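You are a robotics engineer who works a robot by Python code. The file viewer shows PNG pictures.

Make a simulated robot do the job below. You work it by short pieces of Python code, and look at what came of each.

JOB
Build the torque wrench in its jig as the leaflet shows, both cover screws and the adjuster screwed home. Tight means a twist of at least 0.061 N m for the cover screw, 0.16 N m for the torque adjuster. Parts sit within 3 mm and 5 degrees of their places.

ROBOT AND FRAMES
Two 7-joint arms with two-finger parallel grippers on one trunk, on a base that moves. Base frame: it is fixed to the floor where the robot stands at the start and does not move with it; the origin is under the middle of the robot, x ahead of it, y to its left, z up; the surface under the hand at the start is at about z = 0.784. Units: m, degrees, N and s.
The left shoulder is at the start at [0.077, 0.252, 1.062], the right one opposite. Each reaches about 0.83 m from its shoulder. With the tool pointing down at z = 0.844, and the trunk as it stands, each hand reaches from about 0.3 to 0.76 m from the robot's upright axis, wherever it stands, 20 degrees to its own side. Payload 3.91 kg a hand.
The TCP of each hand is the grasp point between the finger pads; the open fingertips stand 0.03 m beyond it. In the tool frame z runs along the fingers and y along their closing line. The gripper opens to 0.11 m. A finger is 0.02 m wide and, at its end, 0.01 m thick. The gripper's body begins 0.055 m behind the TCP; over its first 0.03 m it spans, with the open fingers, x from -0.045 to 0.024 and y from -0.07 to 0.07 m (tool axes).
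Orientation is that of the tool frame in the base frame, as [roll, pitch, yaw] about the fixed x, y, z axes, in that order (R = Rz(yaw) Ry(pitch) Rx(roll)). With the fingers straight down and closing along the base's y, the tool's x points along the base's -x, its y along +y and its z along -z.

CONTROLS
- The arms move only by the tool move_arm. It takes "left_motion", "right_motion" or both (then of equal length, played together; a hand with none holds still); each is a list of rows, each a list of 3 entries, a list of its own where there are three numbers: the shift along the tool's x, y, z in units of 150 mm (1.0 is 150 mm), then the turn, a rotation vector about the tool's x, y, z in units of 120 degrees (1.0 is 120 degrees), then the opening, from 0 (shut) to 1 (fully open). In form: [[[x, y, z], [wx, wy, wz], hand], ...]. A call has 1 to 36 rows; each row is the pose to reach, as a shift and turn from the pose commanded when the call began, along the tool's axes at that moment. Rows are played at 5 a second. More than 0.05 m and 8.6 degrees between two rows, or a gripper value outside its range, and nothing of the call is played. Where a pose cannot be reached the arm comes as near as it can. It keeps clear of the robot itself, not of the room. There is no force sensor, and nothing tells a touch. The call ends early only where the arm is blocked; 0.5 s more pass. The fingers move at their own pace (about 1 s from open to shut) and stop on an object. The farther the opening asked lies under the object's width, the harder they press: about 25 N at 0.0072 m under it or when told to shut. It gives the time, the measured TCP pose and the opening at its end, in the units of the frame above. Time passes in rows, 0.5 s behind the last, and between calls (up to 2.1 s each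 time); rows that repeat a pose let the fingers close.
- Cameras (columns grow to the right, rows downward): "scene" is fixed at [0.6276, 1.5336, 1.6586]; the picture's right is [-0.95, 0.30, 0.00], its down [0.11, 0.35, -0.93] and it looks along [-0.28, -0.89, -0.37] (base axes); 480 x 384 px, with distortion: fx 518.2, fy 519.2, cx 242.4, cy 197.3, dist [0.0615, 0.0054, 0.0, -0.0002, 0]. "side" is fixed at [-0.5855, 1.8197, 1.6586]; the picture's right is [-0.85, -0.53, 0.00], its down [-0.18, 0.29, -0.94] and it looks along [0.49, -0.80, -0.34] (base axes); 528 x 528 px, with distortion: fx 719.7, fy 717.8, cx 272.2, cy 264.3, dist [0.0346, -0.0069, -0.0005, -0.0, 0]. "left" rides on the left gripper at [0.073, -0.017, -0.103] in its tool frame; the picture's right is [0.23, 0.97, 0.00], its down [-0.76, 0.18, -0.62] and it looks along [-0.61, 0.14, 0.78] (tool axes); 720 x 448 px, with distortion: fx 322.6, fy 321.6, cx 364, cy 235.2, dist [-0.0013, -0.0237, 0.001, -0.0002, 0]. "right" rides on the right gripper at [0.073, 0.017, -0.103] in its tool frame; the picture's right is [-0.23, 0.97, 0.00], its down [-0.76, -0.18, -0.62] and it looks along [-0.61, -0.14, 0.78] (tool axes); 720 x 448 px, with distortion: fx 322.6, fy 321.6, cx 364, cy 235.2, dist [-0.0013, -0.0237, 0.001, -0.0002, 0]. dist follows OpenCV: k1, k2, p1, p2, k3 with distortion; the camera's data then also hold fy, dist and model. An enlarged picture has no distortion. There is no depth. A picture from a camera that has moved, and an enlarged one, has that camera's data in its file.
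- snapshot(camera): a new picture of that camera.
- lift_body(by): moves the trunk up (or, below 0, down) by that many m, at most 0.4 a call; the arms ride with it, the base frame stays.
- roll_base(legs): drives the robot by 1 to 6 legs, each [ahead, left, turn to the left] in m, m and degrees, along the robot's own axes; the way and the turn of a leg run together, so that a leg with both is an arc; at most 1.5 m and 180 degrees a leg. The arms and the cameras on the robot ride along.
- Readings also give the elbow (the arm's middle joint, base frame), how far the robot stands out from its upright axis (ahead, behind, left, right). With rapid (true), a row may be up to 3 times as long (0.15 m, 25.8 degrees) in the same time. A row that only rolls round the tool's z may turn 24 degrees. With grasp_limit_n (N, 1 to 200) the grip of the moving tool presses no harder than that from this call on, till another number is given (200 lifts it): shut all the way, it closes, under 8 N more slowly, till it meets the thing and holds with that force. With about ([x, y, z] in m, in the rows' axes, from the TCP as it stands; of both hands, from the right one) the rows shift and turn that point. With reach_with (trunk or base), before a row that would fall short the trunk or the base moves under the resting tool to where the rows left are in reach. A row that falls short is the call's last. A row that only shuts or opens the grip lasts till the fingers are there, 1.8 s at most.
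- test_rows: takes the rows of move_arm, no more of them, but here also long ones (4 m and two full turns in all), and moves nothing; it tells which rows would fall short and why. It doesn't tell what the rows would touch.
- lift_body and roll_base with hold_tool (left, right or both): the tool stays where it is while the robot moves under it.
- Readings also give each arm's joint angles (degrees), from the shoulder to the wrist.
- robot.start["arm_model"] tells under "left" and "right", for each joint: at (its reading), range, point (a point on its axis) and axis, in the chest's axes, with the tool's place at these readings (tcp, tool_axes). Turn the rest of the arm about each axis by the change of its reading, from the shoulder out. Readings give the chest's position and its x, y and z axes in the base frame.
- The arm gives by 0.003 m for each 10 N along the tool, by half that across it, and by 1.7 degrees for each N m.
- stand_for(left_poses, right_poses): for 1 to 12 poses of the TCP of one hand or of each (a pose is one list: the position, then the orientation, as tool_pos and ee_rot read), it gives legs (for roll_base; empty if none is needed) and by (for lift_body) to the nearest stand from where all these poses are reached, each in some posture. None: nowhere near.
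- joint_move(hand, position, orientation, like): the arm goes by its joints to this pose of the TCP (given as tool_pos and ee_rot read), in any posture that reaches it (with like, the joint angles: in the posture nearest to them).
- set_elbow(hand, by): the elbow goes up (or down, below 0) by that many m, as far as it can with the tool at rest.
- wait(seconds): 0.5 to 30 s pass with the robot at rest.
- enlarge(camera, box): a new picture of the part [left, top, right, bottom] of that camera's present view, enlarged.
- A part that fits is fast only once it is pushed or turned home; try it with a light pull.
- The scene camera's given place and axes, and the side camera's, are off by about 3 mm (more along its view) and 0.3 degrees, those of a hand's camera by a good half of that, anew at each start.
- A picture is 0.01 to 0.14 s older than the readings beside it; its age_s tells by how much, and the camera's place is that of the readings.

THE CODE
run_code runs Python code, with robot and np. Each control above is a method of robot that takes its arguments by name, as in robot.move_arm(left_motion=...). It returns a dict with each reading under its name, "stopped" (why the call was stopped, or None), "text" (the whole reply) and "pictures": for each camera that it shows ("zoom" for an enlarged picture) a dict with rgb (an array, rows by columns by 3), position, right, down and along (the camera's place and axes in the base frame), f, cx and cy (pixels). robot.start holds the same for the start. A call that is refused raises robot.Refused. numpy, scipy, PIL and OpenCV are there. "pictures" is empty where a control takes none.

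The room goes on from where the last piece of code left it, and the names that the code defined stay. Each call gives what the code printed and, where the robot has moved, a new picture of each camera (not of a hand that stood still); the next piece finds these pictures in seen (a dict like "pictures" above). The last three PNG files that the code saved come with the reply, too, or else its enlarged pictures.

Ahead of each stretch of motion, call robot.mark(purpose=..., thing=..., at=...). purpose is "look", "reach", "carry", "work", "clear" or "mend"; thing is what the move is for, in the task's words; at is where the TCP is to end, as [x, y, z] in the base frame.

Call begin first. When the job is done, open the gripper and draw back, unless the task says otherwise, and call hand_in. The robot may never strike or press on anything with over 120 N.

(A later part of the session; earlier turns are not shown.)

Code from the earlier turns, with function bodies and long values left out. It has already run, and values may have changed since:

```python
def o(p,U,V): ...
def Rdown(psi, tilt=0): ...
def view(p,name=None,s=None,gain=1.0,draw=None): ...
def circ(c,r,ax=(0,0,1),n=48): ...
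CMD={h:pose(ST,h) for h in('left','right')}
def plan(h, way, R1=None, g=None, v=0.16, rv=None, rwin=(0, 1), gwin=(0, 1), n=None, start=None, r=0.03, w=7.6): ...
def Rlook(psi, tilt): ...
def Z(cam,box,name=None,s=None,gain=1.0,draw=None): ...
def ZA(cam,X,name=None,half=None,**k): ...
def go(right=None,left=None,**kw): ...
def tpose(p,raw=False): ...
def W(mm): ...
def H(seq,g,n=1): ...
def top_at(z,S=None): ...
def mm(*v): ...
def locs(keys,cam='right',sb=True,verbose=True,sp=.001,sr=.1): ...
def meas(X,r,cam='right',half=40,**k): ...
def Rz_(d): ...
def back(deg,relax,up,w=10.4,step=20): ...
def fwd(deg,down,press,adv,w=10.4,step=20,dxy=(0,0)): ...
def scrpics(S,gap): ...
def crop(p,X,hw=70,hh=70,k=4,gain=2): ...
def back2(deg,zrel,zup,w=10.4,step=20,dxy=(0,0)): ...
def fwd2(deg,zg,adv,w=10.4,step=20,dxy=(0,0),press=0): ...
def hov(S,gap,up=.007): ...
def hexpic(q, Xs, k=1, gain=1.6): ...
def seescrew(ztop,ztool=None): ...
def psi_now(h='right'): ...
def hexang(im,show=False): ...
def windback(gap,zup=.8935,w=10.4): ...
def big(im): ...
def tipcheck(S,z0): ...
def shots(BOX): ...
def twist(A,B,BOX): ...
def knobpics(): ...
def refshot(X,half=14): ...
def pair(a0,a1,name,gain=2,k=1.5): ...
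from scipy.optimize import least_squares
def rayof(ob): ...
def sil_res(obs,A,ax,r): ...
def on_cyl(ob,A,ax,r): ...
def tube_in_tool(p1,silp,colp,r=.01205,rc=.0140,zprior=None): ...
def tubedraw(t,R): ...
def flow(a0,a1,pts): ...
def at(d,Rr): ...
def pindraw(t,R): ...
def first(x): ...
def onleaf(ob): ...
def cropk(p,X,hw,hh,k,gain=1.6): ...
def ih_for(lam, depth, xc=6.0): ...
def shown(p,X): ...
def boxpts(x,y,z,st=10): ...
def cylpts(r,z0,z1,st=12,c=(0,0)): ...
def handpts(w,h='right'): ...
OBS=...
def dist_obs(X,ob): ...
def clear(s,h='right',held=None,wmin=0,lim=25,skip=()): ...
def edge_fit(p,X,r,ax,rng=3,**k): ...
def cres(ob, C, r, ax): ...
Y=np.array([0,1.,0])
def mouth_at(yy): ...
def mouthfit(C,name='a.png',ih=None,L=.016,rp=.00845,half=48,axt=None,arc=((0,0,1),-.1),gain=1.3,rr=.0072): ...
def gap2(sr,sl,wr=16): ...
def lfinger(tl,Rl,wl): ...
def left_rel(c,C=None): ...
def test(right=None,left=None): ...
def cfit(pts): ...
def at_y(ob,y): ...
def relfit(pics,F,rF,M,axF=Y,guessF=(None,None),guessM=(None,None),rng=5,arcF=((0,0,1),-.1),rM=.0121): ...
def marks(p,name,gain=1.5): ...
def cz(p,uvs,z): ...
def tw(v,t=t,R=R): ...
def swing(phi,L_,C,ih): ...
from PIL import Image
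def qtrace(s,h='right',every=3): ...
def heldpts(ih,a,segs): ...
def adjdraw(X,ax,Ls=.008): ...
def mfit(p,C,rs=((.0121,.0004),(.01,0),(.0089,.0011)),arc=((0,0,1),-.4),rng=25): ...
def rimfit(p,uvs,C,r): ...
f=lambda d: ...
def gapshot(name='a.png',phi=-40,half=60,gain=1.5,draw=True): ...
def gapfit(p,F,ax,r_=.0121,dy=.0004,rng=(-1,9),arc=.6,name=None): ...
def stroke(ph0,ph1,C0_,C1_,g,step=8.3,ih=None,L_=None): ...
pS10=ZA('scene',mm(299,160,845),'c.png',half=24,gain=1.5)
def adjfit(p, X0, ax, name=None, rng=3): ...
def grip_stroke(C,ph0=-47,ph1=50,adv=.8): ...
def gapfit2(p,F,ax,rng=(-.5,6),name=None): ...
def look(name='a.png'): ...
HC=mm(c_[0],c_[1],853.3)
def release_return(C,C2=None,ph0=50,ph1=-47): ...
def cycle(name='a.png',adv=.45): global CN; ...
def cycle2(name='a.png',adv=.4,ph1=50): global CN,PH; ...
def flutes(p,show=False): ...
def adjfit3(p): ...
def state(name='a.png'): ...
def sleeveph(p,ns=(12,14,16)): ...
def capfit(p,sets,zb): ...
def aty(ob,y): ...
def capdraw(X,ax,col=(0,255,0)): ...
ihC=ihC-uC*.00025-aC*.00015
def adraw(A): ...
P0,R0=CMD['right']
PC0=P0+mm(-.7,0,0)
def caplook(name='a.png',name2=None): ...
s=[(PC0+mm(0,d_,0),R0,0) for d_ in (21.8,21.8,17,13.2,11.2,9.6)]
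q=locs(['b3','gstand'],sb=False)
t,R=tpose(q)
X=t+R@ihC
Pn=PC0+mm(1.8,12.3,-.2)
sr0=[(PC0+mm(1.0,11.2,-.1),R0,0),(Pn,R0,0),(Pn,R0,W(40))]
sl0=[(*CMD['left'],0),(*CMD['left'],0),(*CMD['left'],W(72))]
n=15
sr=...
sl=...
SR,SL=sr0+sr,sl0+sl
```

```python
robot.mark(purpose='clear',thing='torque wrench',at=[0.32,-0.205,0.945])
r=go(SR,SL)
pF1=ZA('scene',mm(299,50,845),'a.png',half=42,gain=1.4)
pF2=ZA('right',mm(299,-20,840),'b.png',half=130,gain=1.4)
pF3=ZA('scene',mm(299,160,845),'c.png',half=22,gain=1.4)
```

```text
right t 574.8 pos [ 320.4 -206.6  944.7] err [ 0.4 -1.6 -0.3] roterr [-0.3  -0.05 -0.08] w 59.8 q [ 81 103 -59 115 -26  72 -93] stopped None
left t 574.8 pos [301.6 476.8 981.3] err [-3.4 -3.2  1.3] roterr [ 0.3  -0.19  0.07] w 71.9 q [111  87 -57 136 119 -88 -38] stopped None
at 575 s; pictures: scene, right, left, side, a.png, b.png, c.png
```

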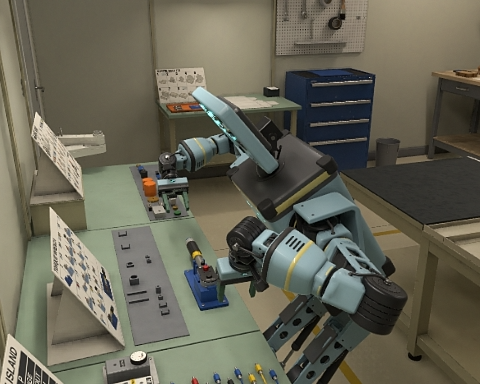

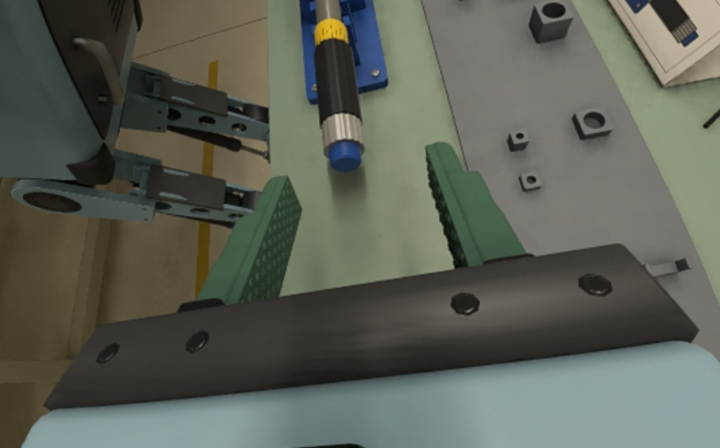

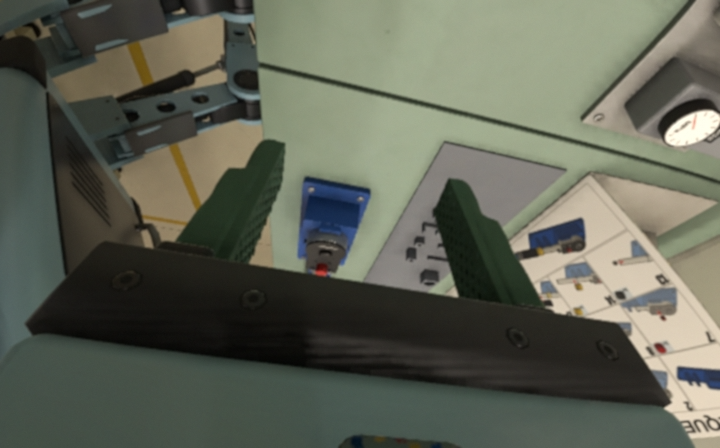

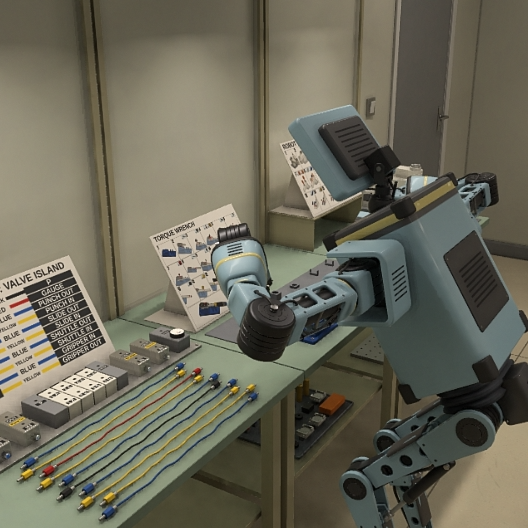

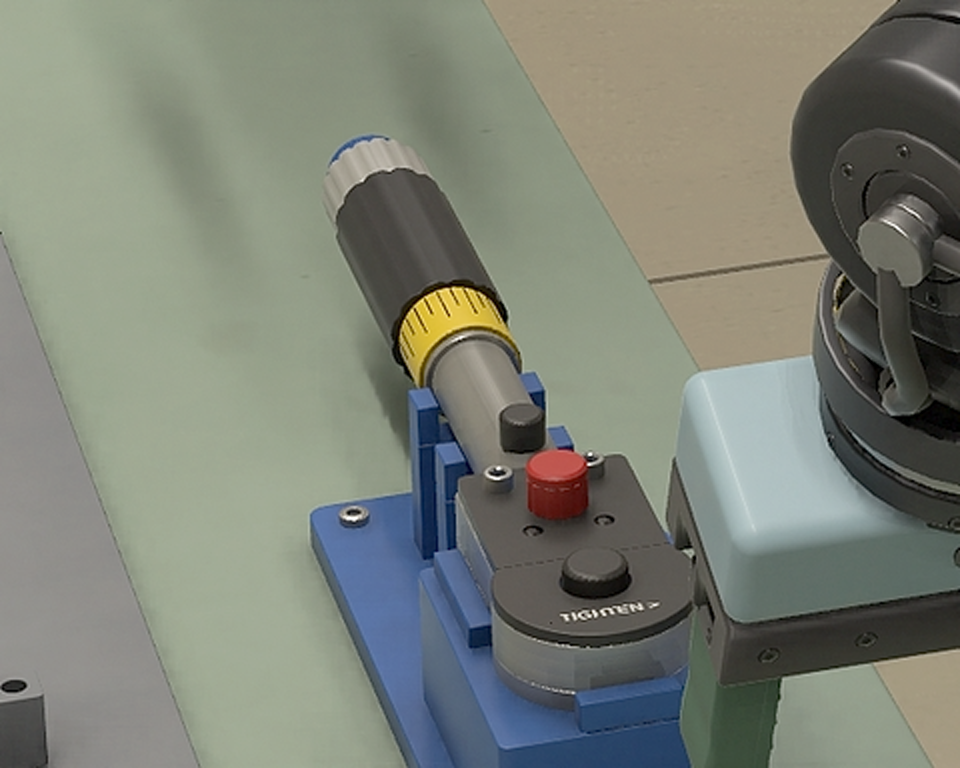

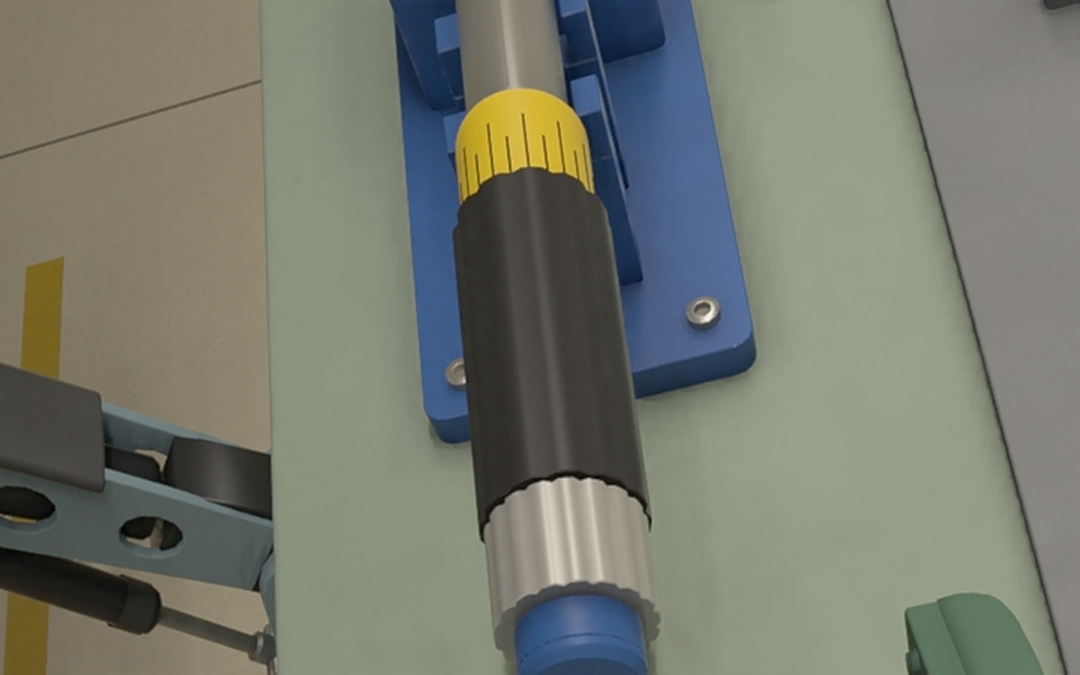

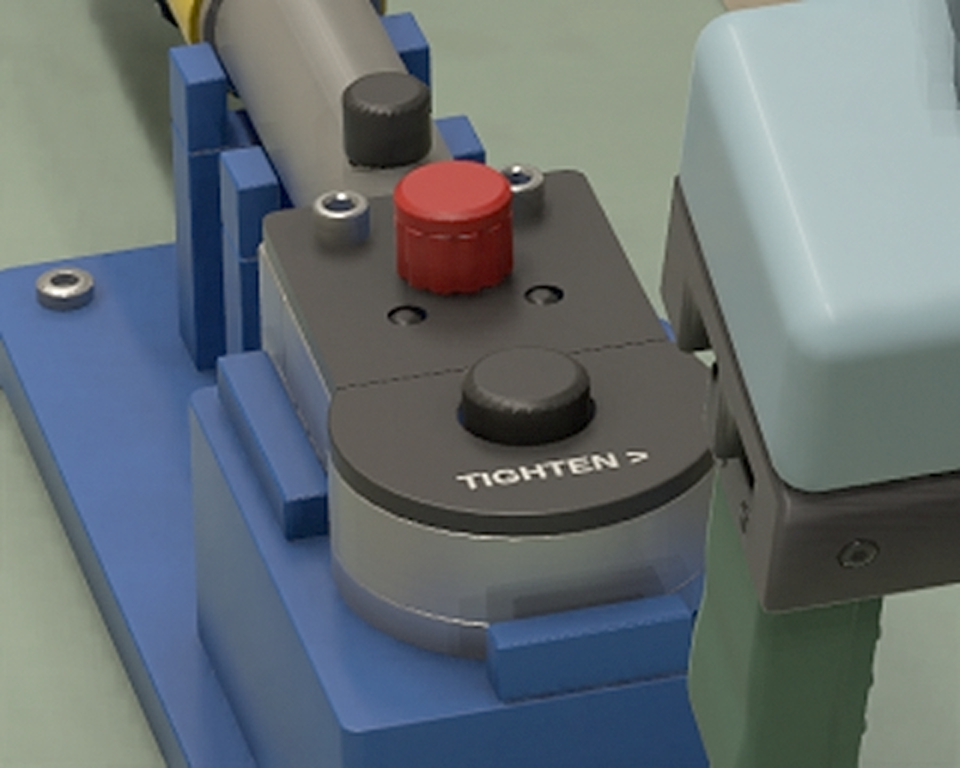

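```python
pF4=ZA('scene',mm(299,160,845),None,half=24)
a=view(pS10,gain=1.5); b=view(pF4,gain=1.5)
Image.fromarray(np.hstack([a[40:420,250:680],b[40:420,250:680]])).resize((1376,608),Image.BICUBIC).save('a.png')
q=locs(['b3','gstand'],sb=False)
pF5=ZA('right',mm(299,-95,838),None,half=42)
A=mm(299,-98.9,837.2)
view(pF5,'b.png',gain=1.5,draw=[circ(A,.01685,Y),(circ(A-mm(0,13.1,0),.01096,Y),(0,255,0)),(circ(A,.0128,Y),(0,255,0))])
pF6=Z('scene',[90,215,240,345],'c.png',gain=1.3)
```

```text
raw {'b3': [0.05, 0.5], 'gstand': [-0.38, 0.35]}
loc [-0.11 -0.96  0.46] [-0.002 -0.03  -0.003] res px [-0.2  0.1  0.2 -0.1]
fit {'b3': [0.03, 0.01], 'gstand': [-0.02, -0.0]}
at 575 s; pictures: a.png, b.png, c.png
```

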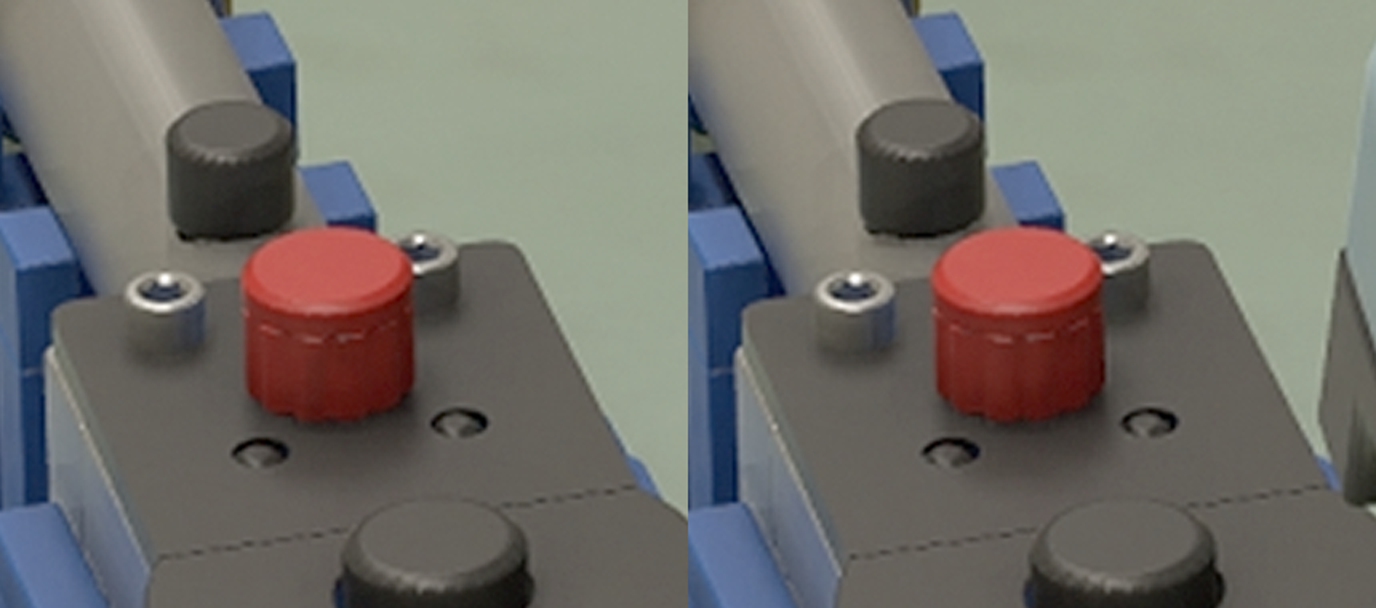

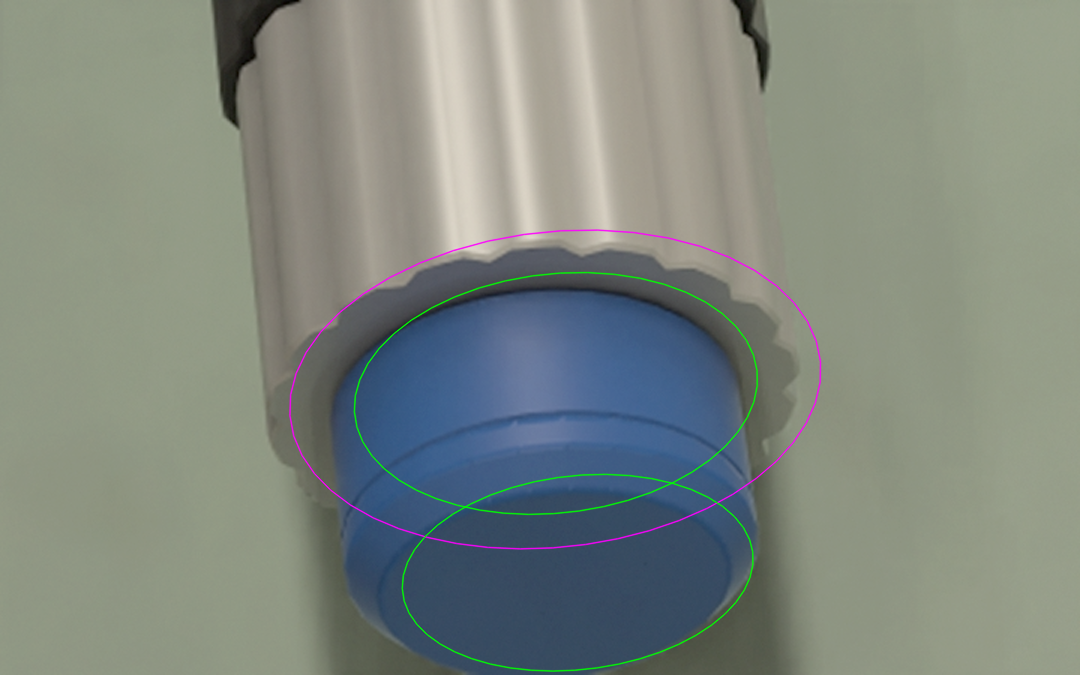

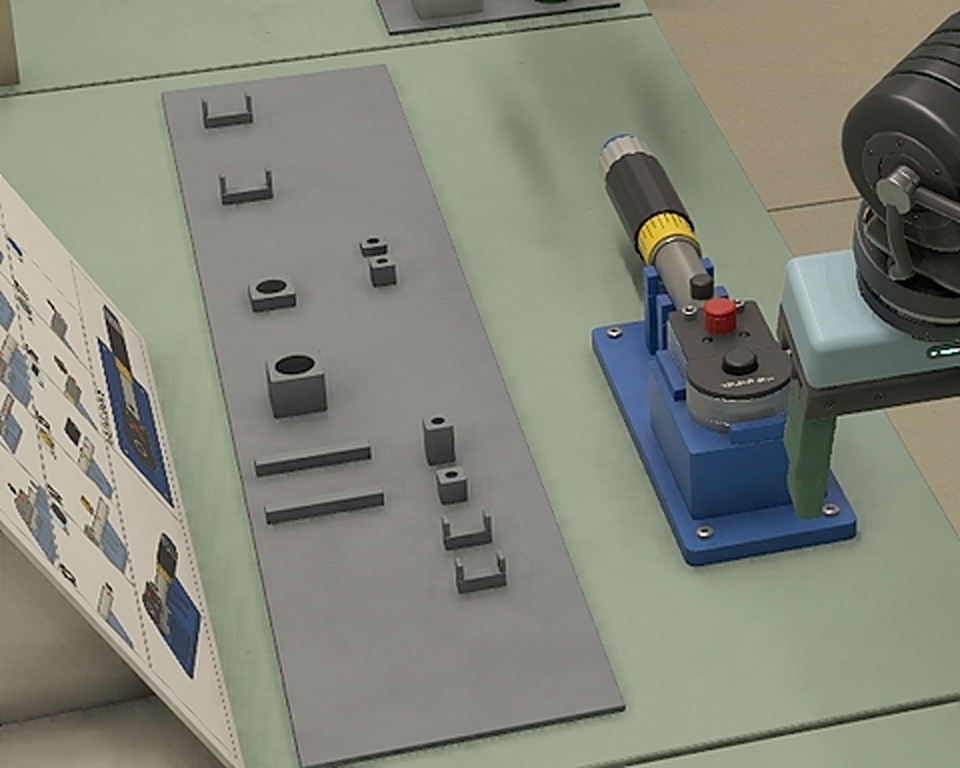

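```python
pG1=ZA('scene',mm(299,-85,845),None,half=13); pG2=ZA('scene',mm(299,55,845),None,half=13)
A=mm(297.6,-99.3,837.0)
view(pG1,'a.png',gain=1.5,draw=[circ(A,.01685,Y),(circ(A-mm(0,11.3,0),.01285,Y),(0,255,0)),(circ(A+mm(0,24.5,0),.0178,Y),(255,255,0))])
view(pG2,'b.png',gain=1.5)
pG3=ZA('right',mm(299,50,840),'c.png',half=45,gain=1.5)
```

```text
at 575 s; pictures: a.png, b.png, c.png
```

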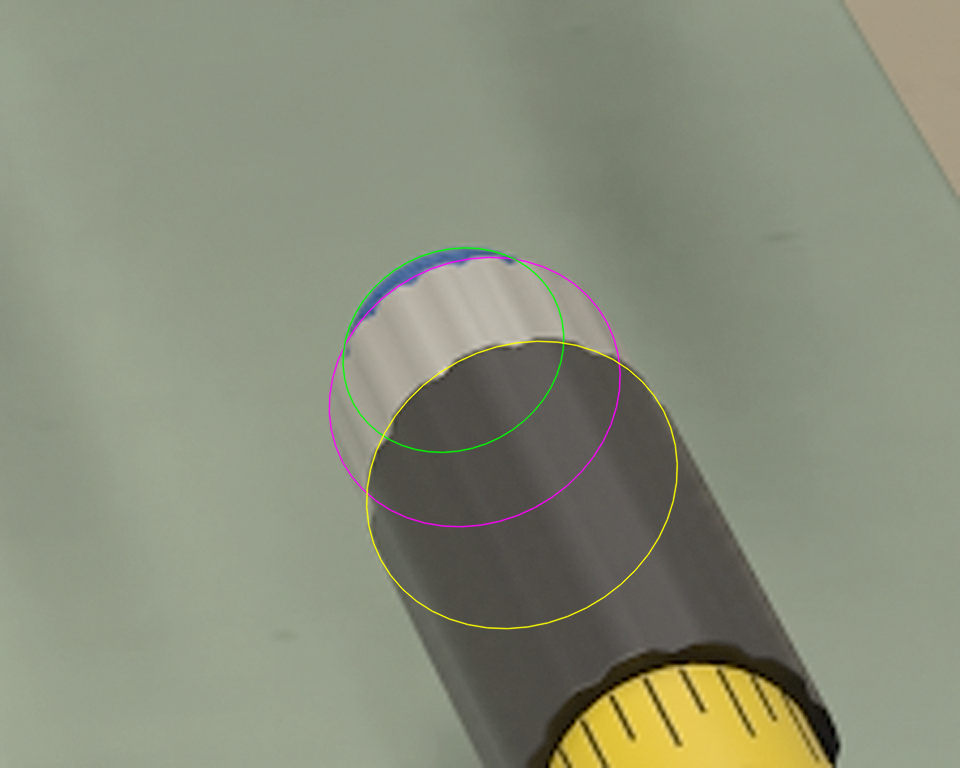

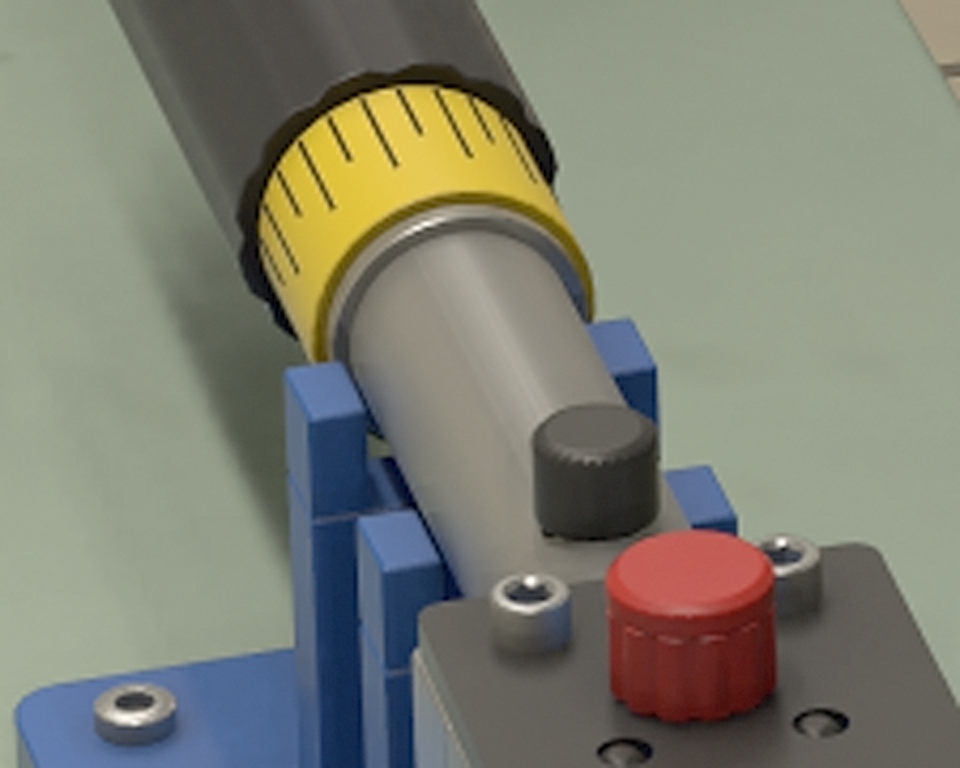

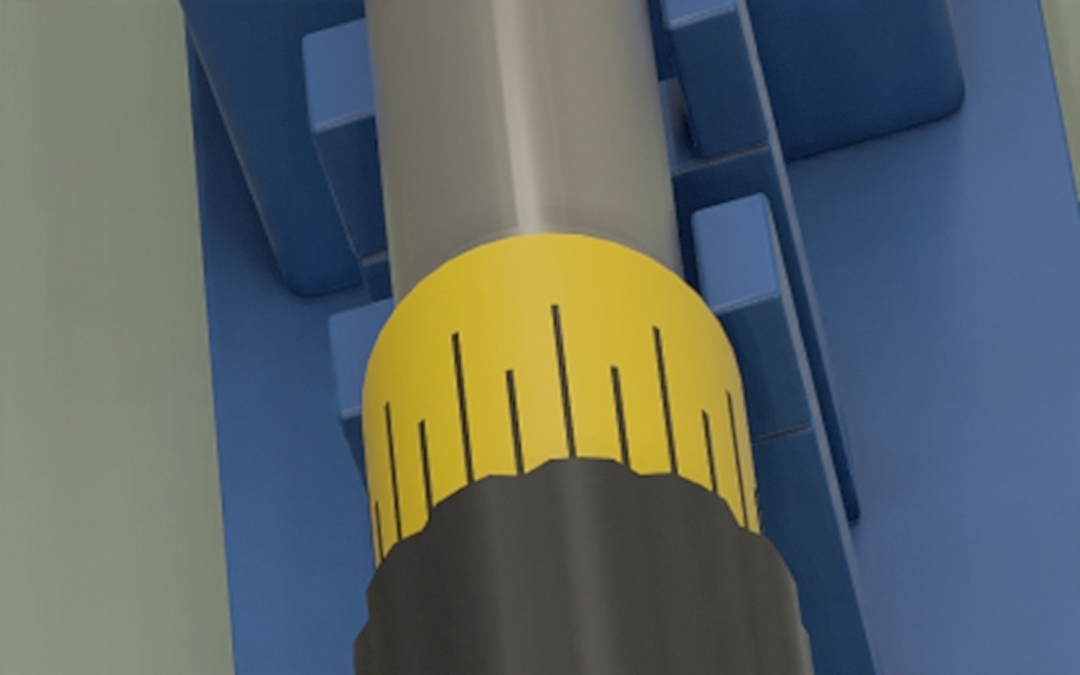

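```python
def circ3(obs,C0,r0):
    def res(v):
        C=v[:3]/1000; return [(np.linalg.norm(aty(ob_,C[1])-C)*1000-v[3]) for ob_ in obs]+[(v[3]-r0)*2]
    s=least_squares(res,np.r_[C0,r0]); return np.round(s.x,2),round(float(np.std(s.fun)),2)
ringobs=[o(pG2,*uv) for uv in [(316,355),(322,312),(345,262),(385,220),(430,198),(470,192),(520,202),(560,230),(588,275),(593,310)]]+[o(pG3,*uv) for uv in [(364,390),(375,345),(400,298),(450,257),(510,236),(560,233),(620,245),(680,283),(720,325),(740,375)]]
print('ring front',circ3(ringobs,[299,45,839],15.2))
adjobs=[o(pG1,*uv) for uv in [(330,400),(338,360),(360,318),(392,288),(435,266),(485,257),(530,263),(570,283),(600,312)]]+[o(pF5,*uv) for uv in [(268,425),(275,380),(310,333),(380,285),(460,254),(540,241),(620,244),(695,266),(755,300),(790,345),(797,385)]]
print('adjuster rear',circ3(adjobs,[298,-99,837],16.8))
# saddle posts: inner top corners, from the right camera and the scene
def tri(a,b):
    (o1,d1),(o2,d2)=rayof(a),rayof(b); A_=np.array([d1,-d2]).T; t_=np.linalg.lstsq(A_,o2-o1,rcond=None)[0]; P,Q=o1+d1*t_[0],o2+d2*t_[1]; return np.round((P+Q)*500,2),round(np.linalg.norm(P-Q)*1000,2)
print('post +x outer rear top',tri(o(pG3,779,293),o(pG2,286,369)),'saddle floor',tri(o(pG3,810,428),o(pG2,292,482)))
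```

```text
ring front (array([298.11,  32.34, 839.17,  15.18]), 0.21)
adjuster rear (array([297.6 , -99.31, 837.15,  16.76]), 0.12)
post +x outer rear top (array([317.84,  38.01, 839.71]), np.float64(0.23)) saddle floor (array([317.7 ,  38.98, 826.72]), np.float64(0.07))
at 575 s; pictures: none, as the robot has not moved
```

Request:
hand_in()

```text
Handed in.
```

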